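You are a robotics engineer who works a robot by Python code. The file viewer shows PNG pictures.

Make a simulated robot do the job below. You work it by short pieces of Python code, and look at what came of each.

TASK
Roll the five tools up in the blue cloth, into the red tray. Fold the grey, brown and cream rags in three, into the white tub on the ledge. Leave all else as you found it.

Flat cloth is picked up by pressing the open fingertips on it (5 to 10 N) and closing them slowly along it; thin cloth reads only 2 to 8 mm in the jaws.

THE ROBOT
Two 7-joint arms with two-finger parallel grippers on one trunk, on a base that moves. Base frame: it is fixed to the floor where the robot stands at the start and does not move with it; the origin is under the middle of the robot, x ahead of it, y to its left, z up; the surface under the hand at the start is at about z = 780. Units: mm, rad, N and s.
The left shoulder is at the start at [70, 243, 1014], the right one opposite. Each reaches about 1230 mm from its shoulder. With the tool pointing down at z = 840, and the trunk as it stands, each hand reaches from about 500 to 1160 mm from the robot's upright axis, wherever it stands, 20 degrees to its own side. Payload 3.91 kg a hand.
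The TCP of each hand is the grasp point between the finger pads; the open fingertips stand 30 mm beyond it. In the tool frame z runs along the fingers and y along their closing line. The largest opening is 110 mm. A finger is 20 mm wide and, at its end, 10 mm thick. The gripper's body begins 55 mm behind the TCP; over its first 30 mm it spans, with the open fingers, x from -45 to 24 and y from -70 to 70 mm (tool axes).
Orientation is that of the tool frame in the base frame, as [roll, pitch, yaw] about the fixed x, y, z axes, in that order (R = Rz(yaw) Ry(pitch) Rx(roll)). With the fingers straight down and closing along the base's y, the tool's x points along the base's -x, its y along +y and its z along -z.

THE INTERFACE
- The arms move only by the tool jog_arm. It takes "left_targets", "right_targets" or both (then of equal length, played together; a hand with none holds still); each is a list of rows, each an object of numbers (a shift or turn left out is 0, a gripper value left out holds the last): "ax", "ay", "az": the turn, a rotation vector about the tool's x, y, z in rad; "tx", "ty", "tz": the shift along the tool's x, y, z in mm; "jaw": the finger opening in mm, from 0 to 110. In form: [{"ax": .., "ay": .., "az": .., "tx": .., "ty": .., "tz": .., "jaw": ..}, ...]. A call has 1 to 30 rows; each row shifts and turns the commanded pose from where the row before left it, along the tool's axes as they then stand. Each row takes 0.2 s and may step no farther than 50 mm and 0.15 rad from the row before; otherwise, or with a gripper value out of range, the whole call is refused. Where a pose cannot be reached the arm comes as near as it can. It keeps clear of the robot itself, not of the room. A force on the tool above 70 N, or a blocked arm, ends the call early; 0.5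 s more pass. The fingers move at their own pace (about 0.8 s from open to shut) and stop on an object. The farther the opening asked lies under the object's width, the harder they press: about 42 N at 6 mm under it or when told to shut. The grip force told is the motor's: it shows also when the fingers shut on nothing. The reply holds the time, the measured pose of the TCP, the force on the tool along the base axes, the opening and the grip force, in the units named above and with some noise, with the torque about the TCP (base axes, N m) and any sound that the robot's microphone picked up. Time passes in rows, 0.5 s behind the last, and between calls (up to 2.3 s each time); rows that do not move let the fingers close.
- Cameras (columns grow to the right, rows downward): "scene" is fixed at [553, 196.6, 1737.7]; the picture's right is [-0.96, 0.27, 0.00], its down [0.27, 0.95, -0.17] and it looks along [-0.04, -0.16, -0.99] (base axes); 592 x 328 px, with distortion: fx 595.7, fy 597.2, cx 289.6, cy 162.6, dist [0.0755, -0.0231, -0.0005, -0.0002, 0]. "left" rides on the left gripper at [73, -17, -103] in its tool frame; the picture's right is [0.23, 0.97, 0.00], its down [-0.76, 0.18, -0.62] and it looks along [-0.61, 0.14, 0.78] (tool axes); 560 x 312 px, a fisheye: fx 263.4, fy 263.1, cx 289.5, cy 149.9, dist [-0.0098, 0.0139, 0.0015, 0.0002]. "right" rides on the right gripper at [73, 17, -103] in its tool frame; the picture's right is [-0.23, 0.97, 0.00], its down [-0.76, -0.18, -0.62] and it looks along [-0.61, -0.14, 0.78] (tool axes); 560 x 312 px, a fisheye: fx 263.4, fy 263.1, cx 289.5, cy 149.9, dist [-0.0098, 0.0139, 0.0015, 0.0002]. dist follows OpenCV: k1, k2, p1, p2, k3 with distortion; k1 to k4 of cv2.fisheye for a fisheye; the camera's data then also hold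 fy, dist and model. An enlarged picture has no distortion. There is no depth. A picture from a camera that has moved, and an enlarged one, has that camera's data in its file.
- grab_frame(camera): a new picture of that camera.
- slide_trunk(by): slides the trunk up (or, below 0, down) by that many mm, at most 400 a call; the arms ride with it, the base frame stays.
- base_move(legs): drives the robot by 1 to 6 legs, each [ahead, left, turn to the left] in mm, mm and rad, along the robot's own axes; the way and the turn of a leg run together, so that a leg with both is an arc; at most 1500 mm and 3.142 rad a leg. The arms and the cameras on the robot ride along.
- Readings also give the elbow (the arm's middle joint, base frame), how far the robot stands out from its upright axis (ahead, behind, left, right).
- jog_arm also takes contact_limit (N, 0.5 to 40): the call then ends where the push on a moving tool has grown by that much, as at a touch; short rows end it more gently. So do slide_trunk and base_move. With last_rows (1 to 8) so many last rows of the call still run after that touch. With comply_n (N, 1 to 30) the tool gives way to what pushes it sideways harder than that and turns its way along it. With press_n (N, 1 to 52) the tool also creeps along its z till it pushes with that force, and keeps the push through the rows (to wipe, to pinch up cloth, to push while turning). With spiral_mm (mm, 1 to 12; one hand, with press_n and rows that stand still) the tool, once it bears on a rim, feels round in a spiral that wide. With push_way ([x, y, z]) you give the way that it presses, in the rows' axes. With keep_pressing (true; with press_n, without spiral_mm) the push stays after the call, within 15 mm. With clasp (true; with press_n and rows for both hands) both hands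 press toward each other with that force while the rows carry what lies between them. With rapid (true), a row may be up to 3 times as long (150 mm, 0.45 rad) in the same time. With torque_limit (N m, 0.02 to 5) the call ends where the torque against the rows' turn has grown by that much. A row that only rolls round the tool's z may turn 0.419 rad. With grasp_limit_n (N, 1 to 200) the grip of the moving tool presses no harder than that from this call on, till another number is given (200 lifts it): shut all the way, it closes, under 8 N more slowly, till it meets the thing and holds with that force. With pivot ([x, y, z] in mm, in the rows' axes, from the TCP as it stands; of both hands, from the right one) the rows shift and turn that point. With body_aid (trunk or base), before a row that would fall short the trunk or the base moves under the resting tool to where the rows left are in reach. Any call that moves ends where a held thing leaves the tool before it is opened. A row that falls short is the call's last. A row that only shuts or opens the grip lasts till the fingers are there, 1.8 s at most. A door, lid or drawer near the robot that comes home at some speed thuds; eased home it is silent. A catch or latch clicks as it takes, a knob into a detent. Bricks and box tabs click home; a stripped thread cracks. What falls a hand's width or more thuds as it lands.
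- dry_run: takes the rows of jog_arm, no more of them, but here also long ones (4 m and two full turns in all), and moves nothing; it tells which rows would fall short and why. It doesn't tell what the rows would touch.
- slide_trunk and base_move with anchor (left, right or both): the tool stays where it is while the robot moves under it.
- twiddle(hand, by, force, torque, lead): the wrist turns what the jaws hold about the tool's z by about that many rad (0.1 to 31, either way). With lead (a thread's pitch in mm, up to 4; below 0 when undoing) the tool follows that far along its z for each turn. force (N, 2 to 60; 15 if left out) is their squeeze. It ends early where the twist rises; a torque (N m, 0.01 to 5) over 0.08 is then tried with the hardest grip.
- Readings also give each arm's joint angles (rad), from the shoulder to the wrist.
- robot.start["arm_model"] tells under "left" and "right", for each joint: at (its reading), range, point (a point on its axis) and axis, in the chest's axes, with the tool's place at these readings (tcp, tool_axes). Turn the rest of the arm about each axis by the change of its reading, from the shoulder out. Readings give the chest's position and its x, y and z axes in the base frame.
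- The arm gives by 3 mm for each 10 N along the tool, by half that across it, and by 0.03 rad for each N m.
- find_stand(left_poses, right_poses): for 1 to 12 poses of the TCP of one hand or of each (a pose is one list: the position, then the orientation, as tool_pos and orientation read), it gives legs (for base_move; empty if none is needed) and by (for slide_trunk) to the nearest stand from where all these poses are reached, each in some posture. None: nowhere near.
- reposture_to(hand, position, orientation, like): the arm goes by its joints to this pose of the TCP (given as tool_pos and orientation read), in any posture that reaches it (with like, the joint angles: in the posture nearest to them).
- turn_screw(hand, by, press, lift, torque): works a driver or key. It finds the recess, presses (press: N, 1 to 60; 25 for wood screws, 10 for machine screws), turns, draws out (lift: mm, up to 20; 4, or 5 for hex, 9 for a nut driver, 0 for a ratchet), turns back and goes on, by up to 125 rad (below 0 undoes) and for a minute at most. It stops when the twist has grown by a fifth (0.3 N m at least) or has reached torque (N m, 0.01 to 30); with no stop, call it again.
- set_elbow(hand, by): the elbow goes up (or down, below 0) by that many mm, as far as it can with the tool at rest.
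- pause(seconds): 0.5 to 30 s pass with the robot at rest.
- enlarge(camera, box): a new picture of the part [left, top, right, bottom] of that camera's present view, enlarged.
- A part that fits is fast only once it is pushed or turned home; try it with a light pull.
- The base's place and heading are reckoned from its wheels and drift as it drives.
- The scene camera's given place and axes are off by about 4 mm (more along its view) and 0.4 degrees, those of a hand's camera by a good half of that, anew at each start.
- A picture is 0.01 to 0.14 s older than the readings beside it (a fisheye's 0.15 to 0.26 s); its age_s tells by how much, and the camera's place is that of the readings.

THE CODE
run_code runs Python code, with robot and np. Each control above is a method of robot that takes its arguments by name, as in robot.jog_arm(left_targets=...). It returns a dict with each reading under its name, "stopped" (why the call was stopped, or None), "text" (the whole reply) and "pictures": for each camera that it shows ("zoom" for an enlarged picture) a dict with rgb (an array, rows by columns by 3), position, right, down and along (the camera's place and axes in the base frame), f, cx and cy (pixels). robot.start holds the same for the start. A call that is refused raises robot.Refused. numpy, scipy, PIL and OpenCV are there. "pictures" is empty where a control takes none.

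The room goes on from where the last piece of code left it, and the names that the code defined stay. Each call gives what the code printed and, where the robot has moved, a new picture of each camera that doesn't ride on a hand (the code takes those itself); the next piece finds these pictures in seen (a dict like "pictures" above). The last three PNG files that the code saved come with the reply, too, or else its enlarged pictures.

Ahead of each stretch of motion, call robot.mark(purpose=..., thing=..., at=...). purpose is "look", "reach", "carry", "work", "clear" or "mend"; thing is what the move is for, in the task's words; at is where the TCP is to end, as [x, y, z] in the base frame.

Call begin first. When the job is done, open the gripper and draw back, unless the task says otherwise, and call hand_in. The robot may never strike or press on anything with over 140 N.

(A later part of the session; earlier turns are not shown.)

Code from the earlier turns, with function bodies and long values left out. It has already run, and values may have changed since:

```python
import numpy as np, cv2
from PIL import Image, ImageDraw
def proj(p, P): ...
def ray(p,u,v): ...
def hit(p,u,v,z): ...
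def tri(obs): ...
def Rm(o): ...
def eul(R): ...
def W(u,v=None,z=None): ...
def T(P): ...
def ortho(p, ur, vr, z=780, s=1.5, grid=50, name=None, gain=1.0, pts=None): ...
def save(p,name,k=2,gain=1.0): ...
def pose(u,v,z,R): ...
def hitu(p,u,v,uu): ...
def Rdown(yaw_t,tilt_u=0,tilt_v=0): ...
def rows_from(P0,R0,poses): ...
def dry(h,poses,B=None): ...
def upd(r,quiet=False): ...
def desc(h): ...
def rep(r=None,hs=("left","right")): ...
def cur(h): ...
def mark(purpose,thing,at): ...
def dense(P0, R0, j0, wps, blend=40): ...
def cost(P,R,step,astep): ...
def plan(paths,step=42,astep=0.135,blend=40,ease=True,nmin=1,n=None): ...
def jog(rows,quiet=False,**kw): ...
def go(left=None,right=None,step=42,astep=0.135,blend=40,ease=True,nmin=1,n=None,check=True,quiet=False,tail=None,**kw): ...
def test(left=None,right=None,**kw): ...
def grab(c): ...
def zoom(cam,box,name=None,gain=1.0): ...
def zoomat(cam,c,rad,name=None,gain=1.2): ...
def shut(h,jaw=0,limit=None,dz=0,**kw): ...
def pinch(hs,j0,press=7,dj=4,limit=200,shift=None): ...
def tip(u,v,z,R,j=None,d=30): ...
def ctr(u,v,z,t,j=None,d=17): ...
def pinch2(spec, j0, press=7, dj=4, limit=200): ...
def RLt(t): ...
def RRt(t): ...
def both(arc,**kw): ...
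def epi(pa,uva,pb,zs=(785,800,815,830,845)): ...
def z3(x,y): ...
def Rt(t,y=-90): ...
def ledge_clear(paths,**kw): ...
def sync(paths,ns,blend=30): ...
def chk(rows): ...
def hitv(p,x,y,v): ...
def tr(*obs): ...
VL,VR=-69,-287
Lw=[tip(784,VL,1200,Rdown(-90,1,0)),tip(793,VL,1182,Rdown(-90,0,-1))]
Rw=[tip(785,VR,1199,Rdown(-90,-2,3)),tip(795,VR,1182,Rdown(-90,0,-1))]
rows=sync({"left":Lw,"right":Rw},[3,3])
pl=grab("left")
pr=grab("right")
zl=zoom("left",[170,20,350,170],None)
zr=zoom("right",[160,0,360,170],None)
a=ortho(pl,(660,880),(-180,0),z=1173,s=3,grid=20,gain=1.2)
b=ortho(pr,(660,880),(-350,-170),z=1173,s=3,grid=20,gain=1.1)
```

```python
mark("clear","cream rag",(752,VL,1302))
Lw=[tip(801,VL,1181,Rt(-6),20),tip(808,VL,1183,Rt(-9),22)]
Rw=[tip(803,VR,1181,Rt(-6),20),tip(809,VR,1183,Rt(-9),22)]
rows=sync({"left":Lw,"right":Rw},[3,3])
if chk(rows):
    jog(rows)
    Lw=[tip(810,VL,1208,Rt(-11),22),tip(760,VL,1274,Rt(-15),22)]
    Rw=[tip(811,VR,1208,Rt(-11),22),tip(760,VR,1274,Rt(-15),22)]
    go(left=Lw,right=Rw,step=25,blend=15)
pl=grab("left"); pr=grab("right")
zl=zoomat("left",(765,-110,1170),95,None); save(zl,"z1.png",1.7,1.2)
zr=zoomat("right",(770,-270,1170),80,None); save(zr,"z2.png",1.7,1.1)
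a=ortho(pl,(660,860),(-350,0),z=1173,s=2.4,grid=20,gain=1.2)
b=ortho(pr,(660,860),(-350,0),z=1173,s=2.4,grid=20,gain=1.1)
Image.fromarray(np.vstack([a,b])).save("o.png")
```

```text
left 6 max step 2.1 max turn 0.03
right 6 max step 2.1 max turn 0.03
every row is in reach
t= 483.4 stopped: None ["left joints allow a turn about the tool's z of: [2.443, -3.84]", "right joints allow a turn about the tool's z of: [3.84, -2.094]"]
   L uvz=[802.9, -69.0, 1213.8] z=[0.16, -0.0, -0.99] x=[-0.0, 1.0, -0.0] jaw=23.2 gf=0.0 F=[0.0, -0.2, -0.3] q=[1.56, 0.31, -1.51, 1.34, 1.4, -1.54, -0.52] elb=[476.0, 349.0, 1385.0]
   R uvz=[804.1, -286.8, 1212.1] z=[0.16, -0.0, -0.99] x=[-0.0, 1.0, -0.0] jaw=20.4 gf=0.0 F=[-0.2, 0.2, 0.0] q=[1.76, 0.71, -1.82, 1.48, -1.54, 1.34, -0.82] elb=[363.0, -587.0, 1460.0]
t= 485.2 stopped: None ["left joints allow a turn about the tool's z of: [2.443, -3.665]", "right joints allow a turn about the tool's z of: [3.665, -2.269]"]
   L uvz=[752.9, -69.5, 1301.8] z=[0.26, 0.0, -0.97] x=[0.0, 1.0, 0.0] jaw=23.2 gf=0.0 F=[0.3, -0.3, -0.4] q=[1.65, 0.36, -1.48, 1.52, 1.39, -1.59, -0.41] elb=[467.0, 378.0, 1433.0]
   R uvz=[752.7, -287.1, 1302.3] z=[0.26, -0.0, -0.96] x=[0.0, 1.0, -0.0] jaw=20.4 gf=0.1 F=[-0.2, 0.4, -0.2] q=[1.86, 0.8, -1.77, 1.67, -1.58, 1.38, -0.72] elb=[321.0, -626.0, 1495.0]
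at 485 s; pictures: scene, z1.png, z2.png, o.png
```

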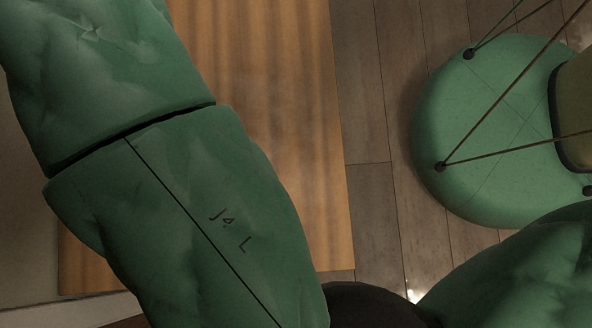

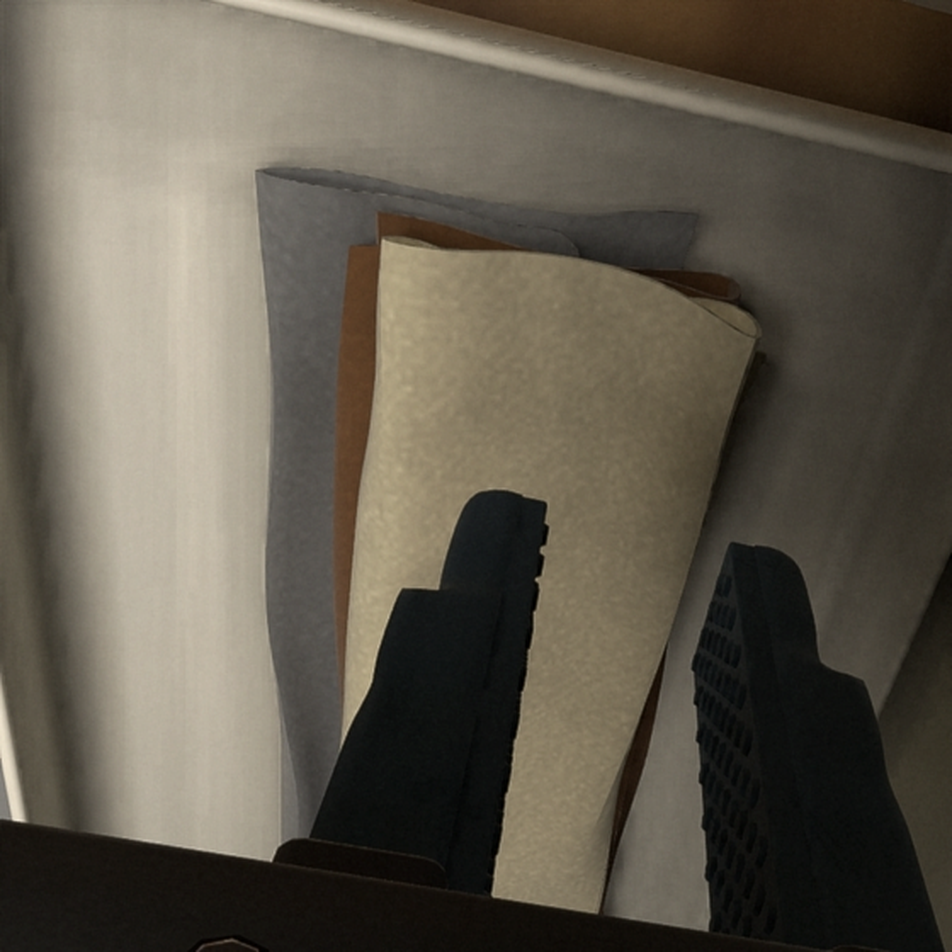

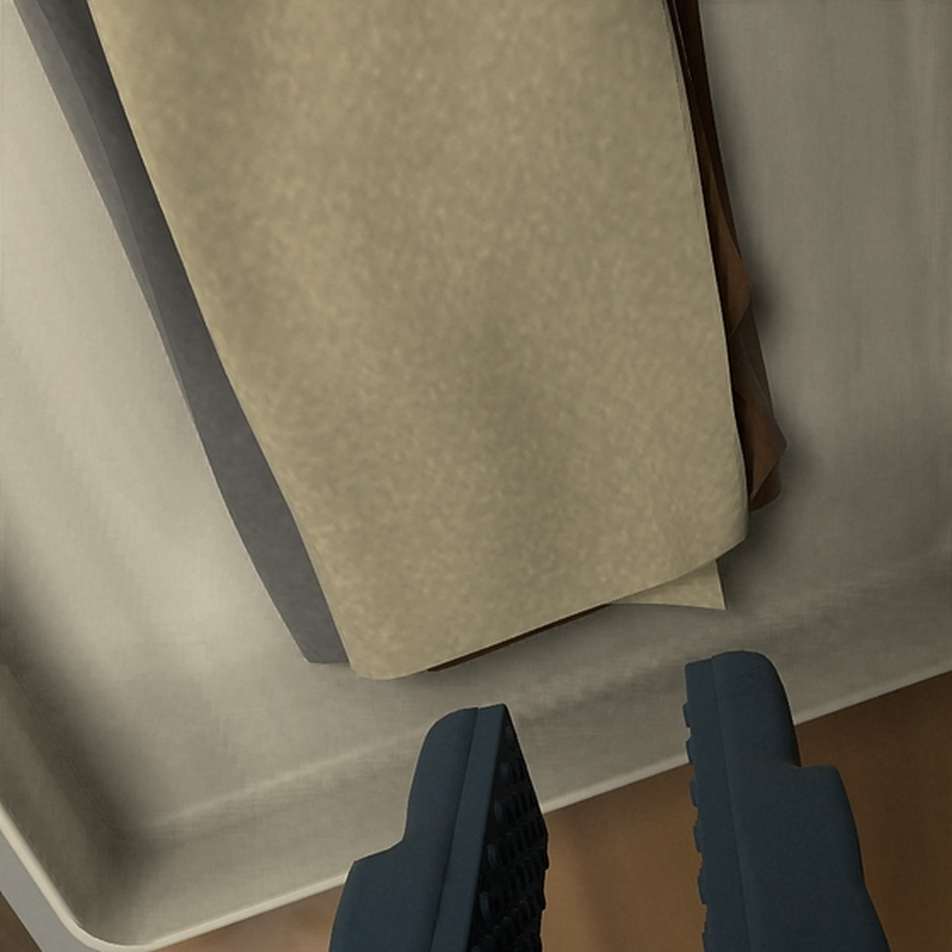

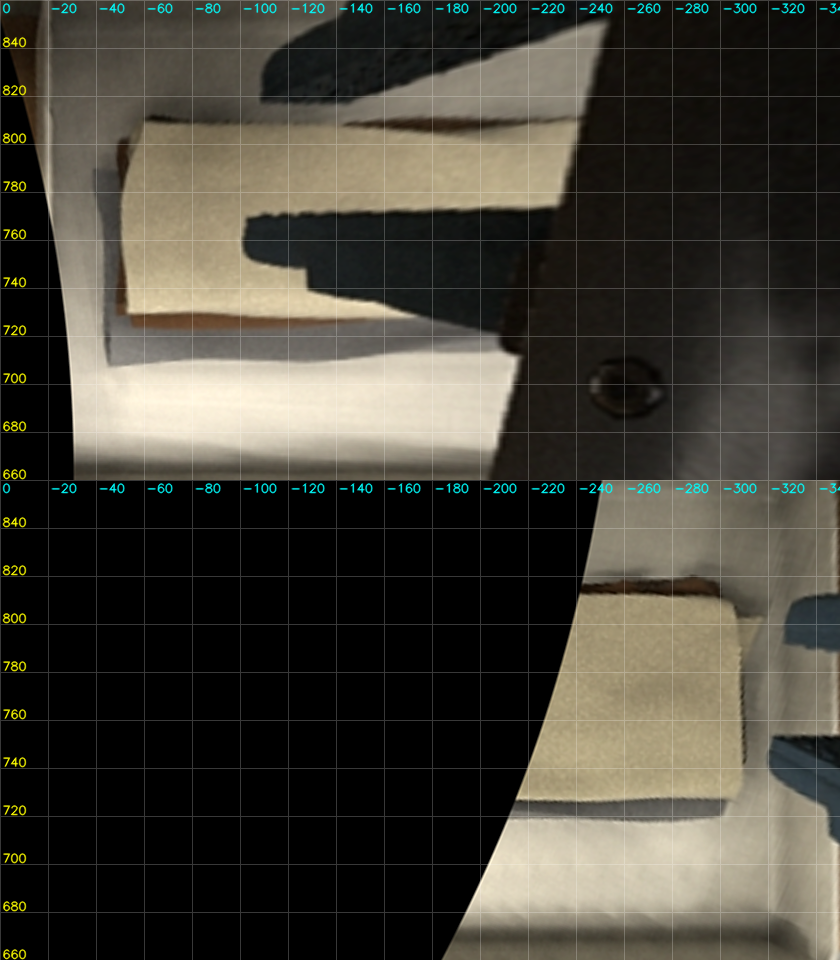

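```python
mark("clear","rags in the white tub",(545,-60,1366))
go(left=[tip(560,-60,1340,Rt(-30),90)],right=[tip(560,-290,1340,Rt(-30),90)])
zl=zoomat("left",(765,-177,1170),190,None); save(zl,"z1.png",1.7,1.0)
zt=zoomat("left",(810,-20,800),230,None); save(zt,"z2.png",1.7,1.5)
zr=zoom("right",[0,0,200,312],None); save(zr,"z3.png",1.9,1.1)
```

```text
t= 487.7 stopped: None ["left joints allow a turn about the tool's z of: [2.967, -3.142]", "right joints allow a turn about the tool's z of: [3.316, -2.618]"]
   L uvz=[542.5, -60.2, 1365.9] z=[0.5, -0.0, -0.87] x=[-0.0, 1.0, -0.0] jaw=90.0 gf=0.0 F=[0.3, -0.1, -0.4] q=[1.75, 0.48, -1.46, 2.1, 1.27, -1.68, 0.03] elb=[437.0, 442.0, 1484.0]
   R uvz=[542.8, -290.8, 1368.1] z=[0.5, -0.0, -0.87] x=[0.0, 1.0, -0.0] jaw=90.2 gf=0.1 F=[-0.5, 0.3, 0.2] q=[2.02, 1.09, -1.75, 2.25, -1.76, 1.4, -0.41] elb=[190.0, -722.0, 1505.0]
at 488 s; pictures: scene, z1.png, z2.png, z3.png
```

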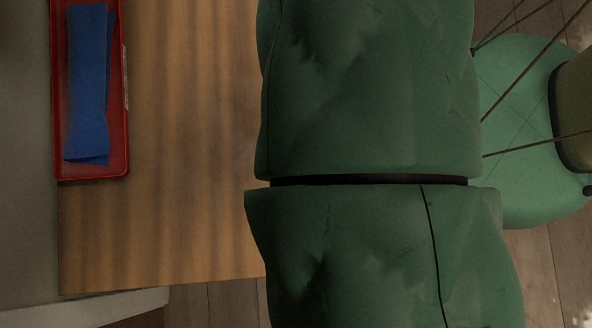

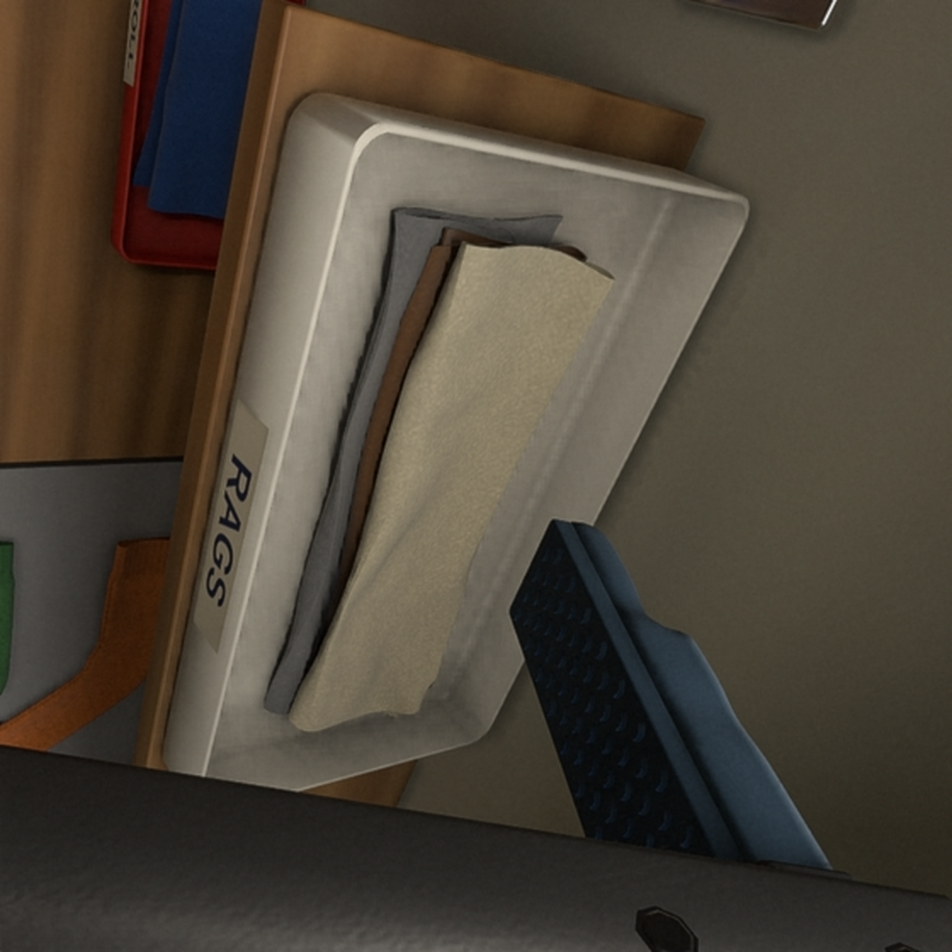

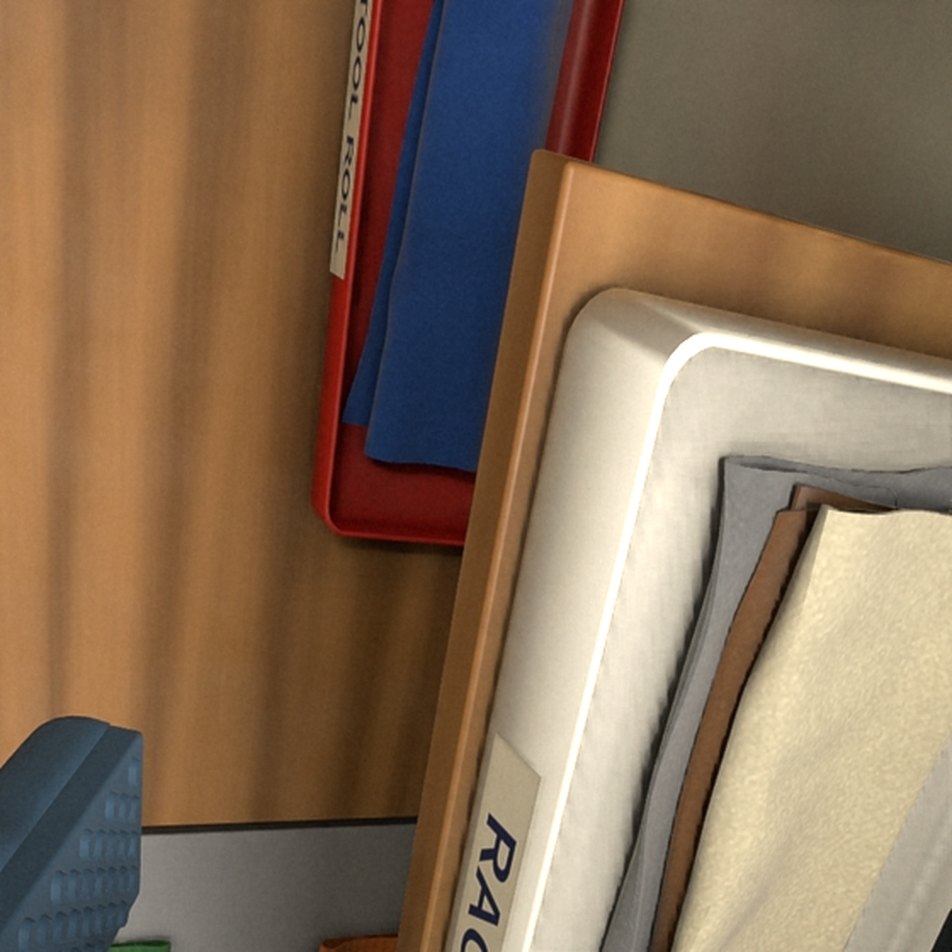

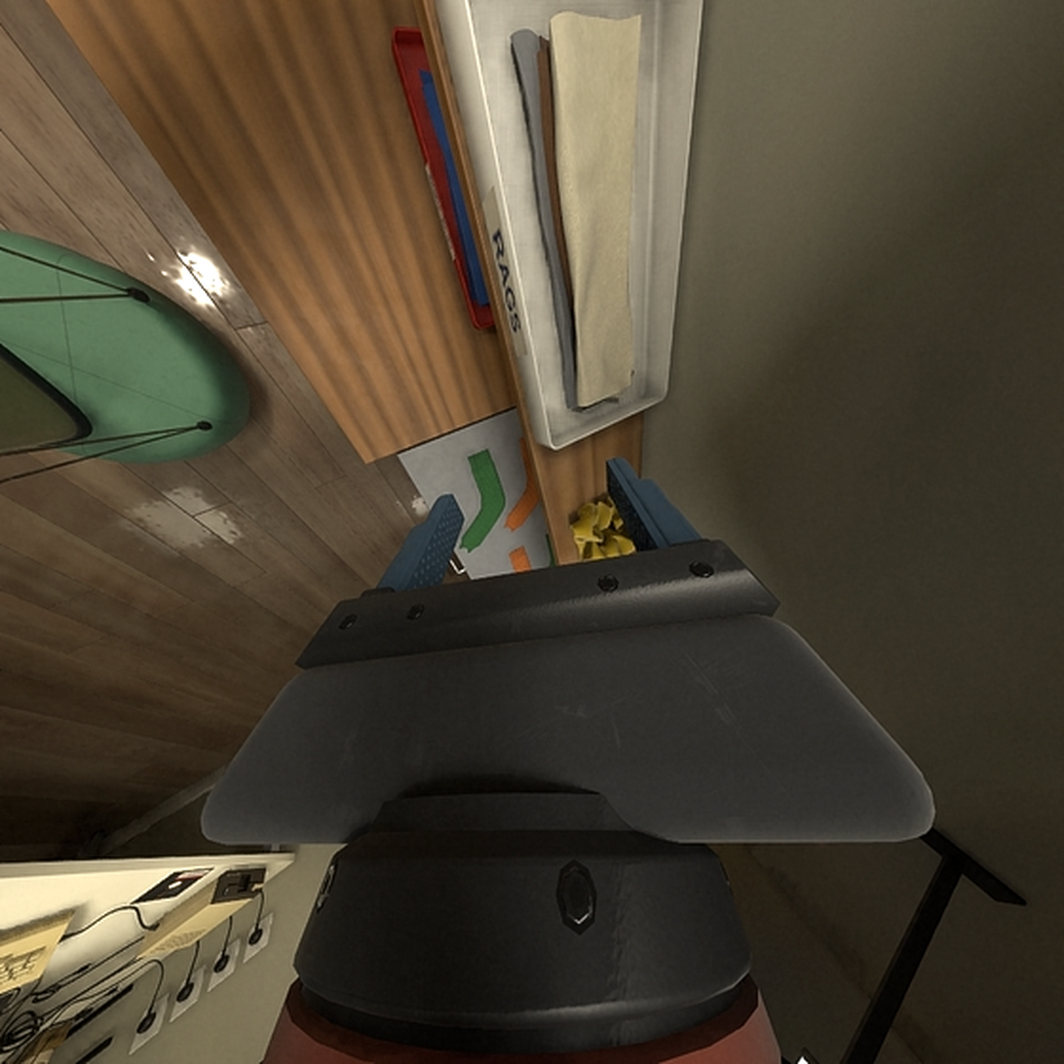

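Request:
hand_in()

```text
Handed in.
```

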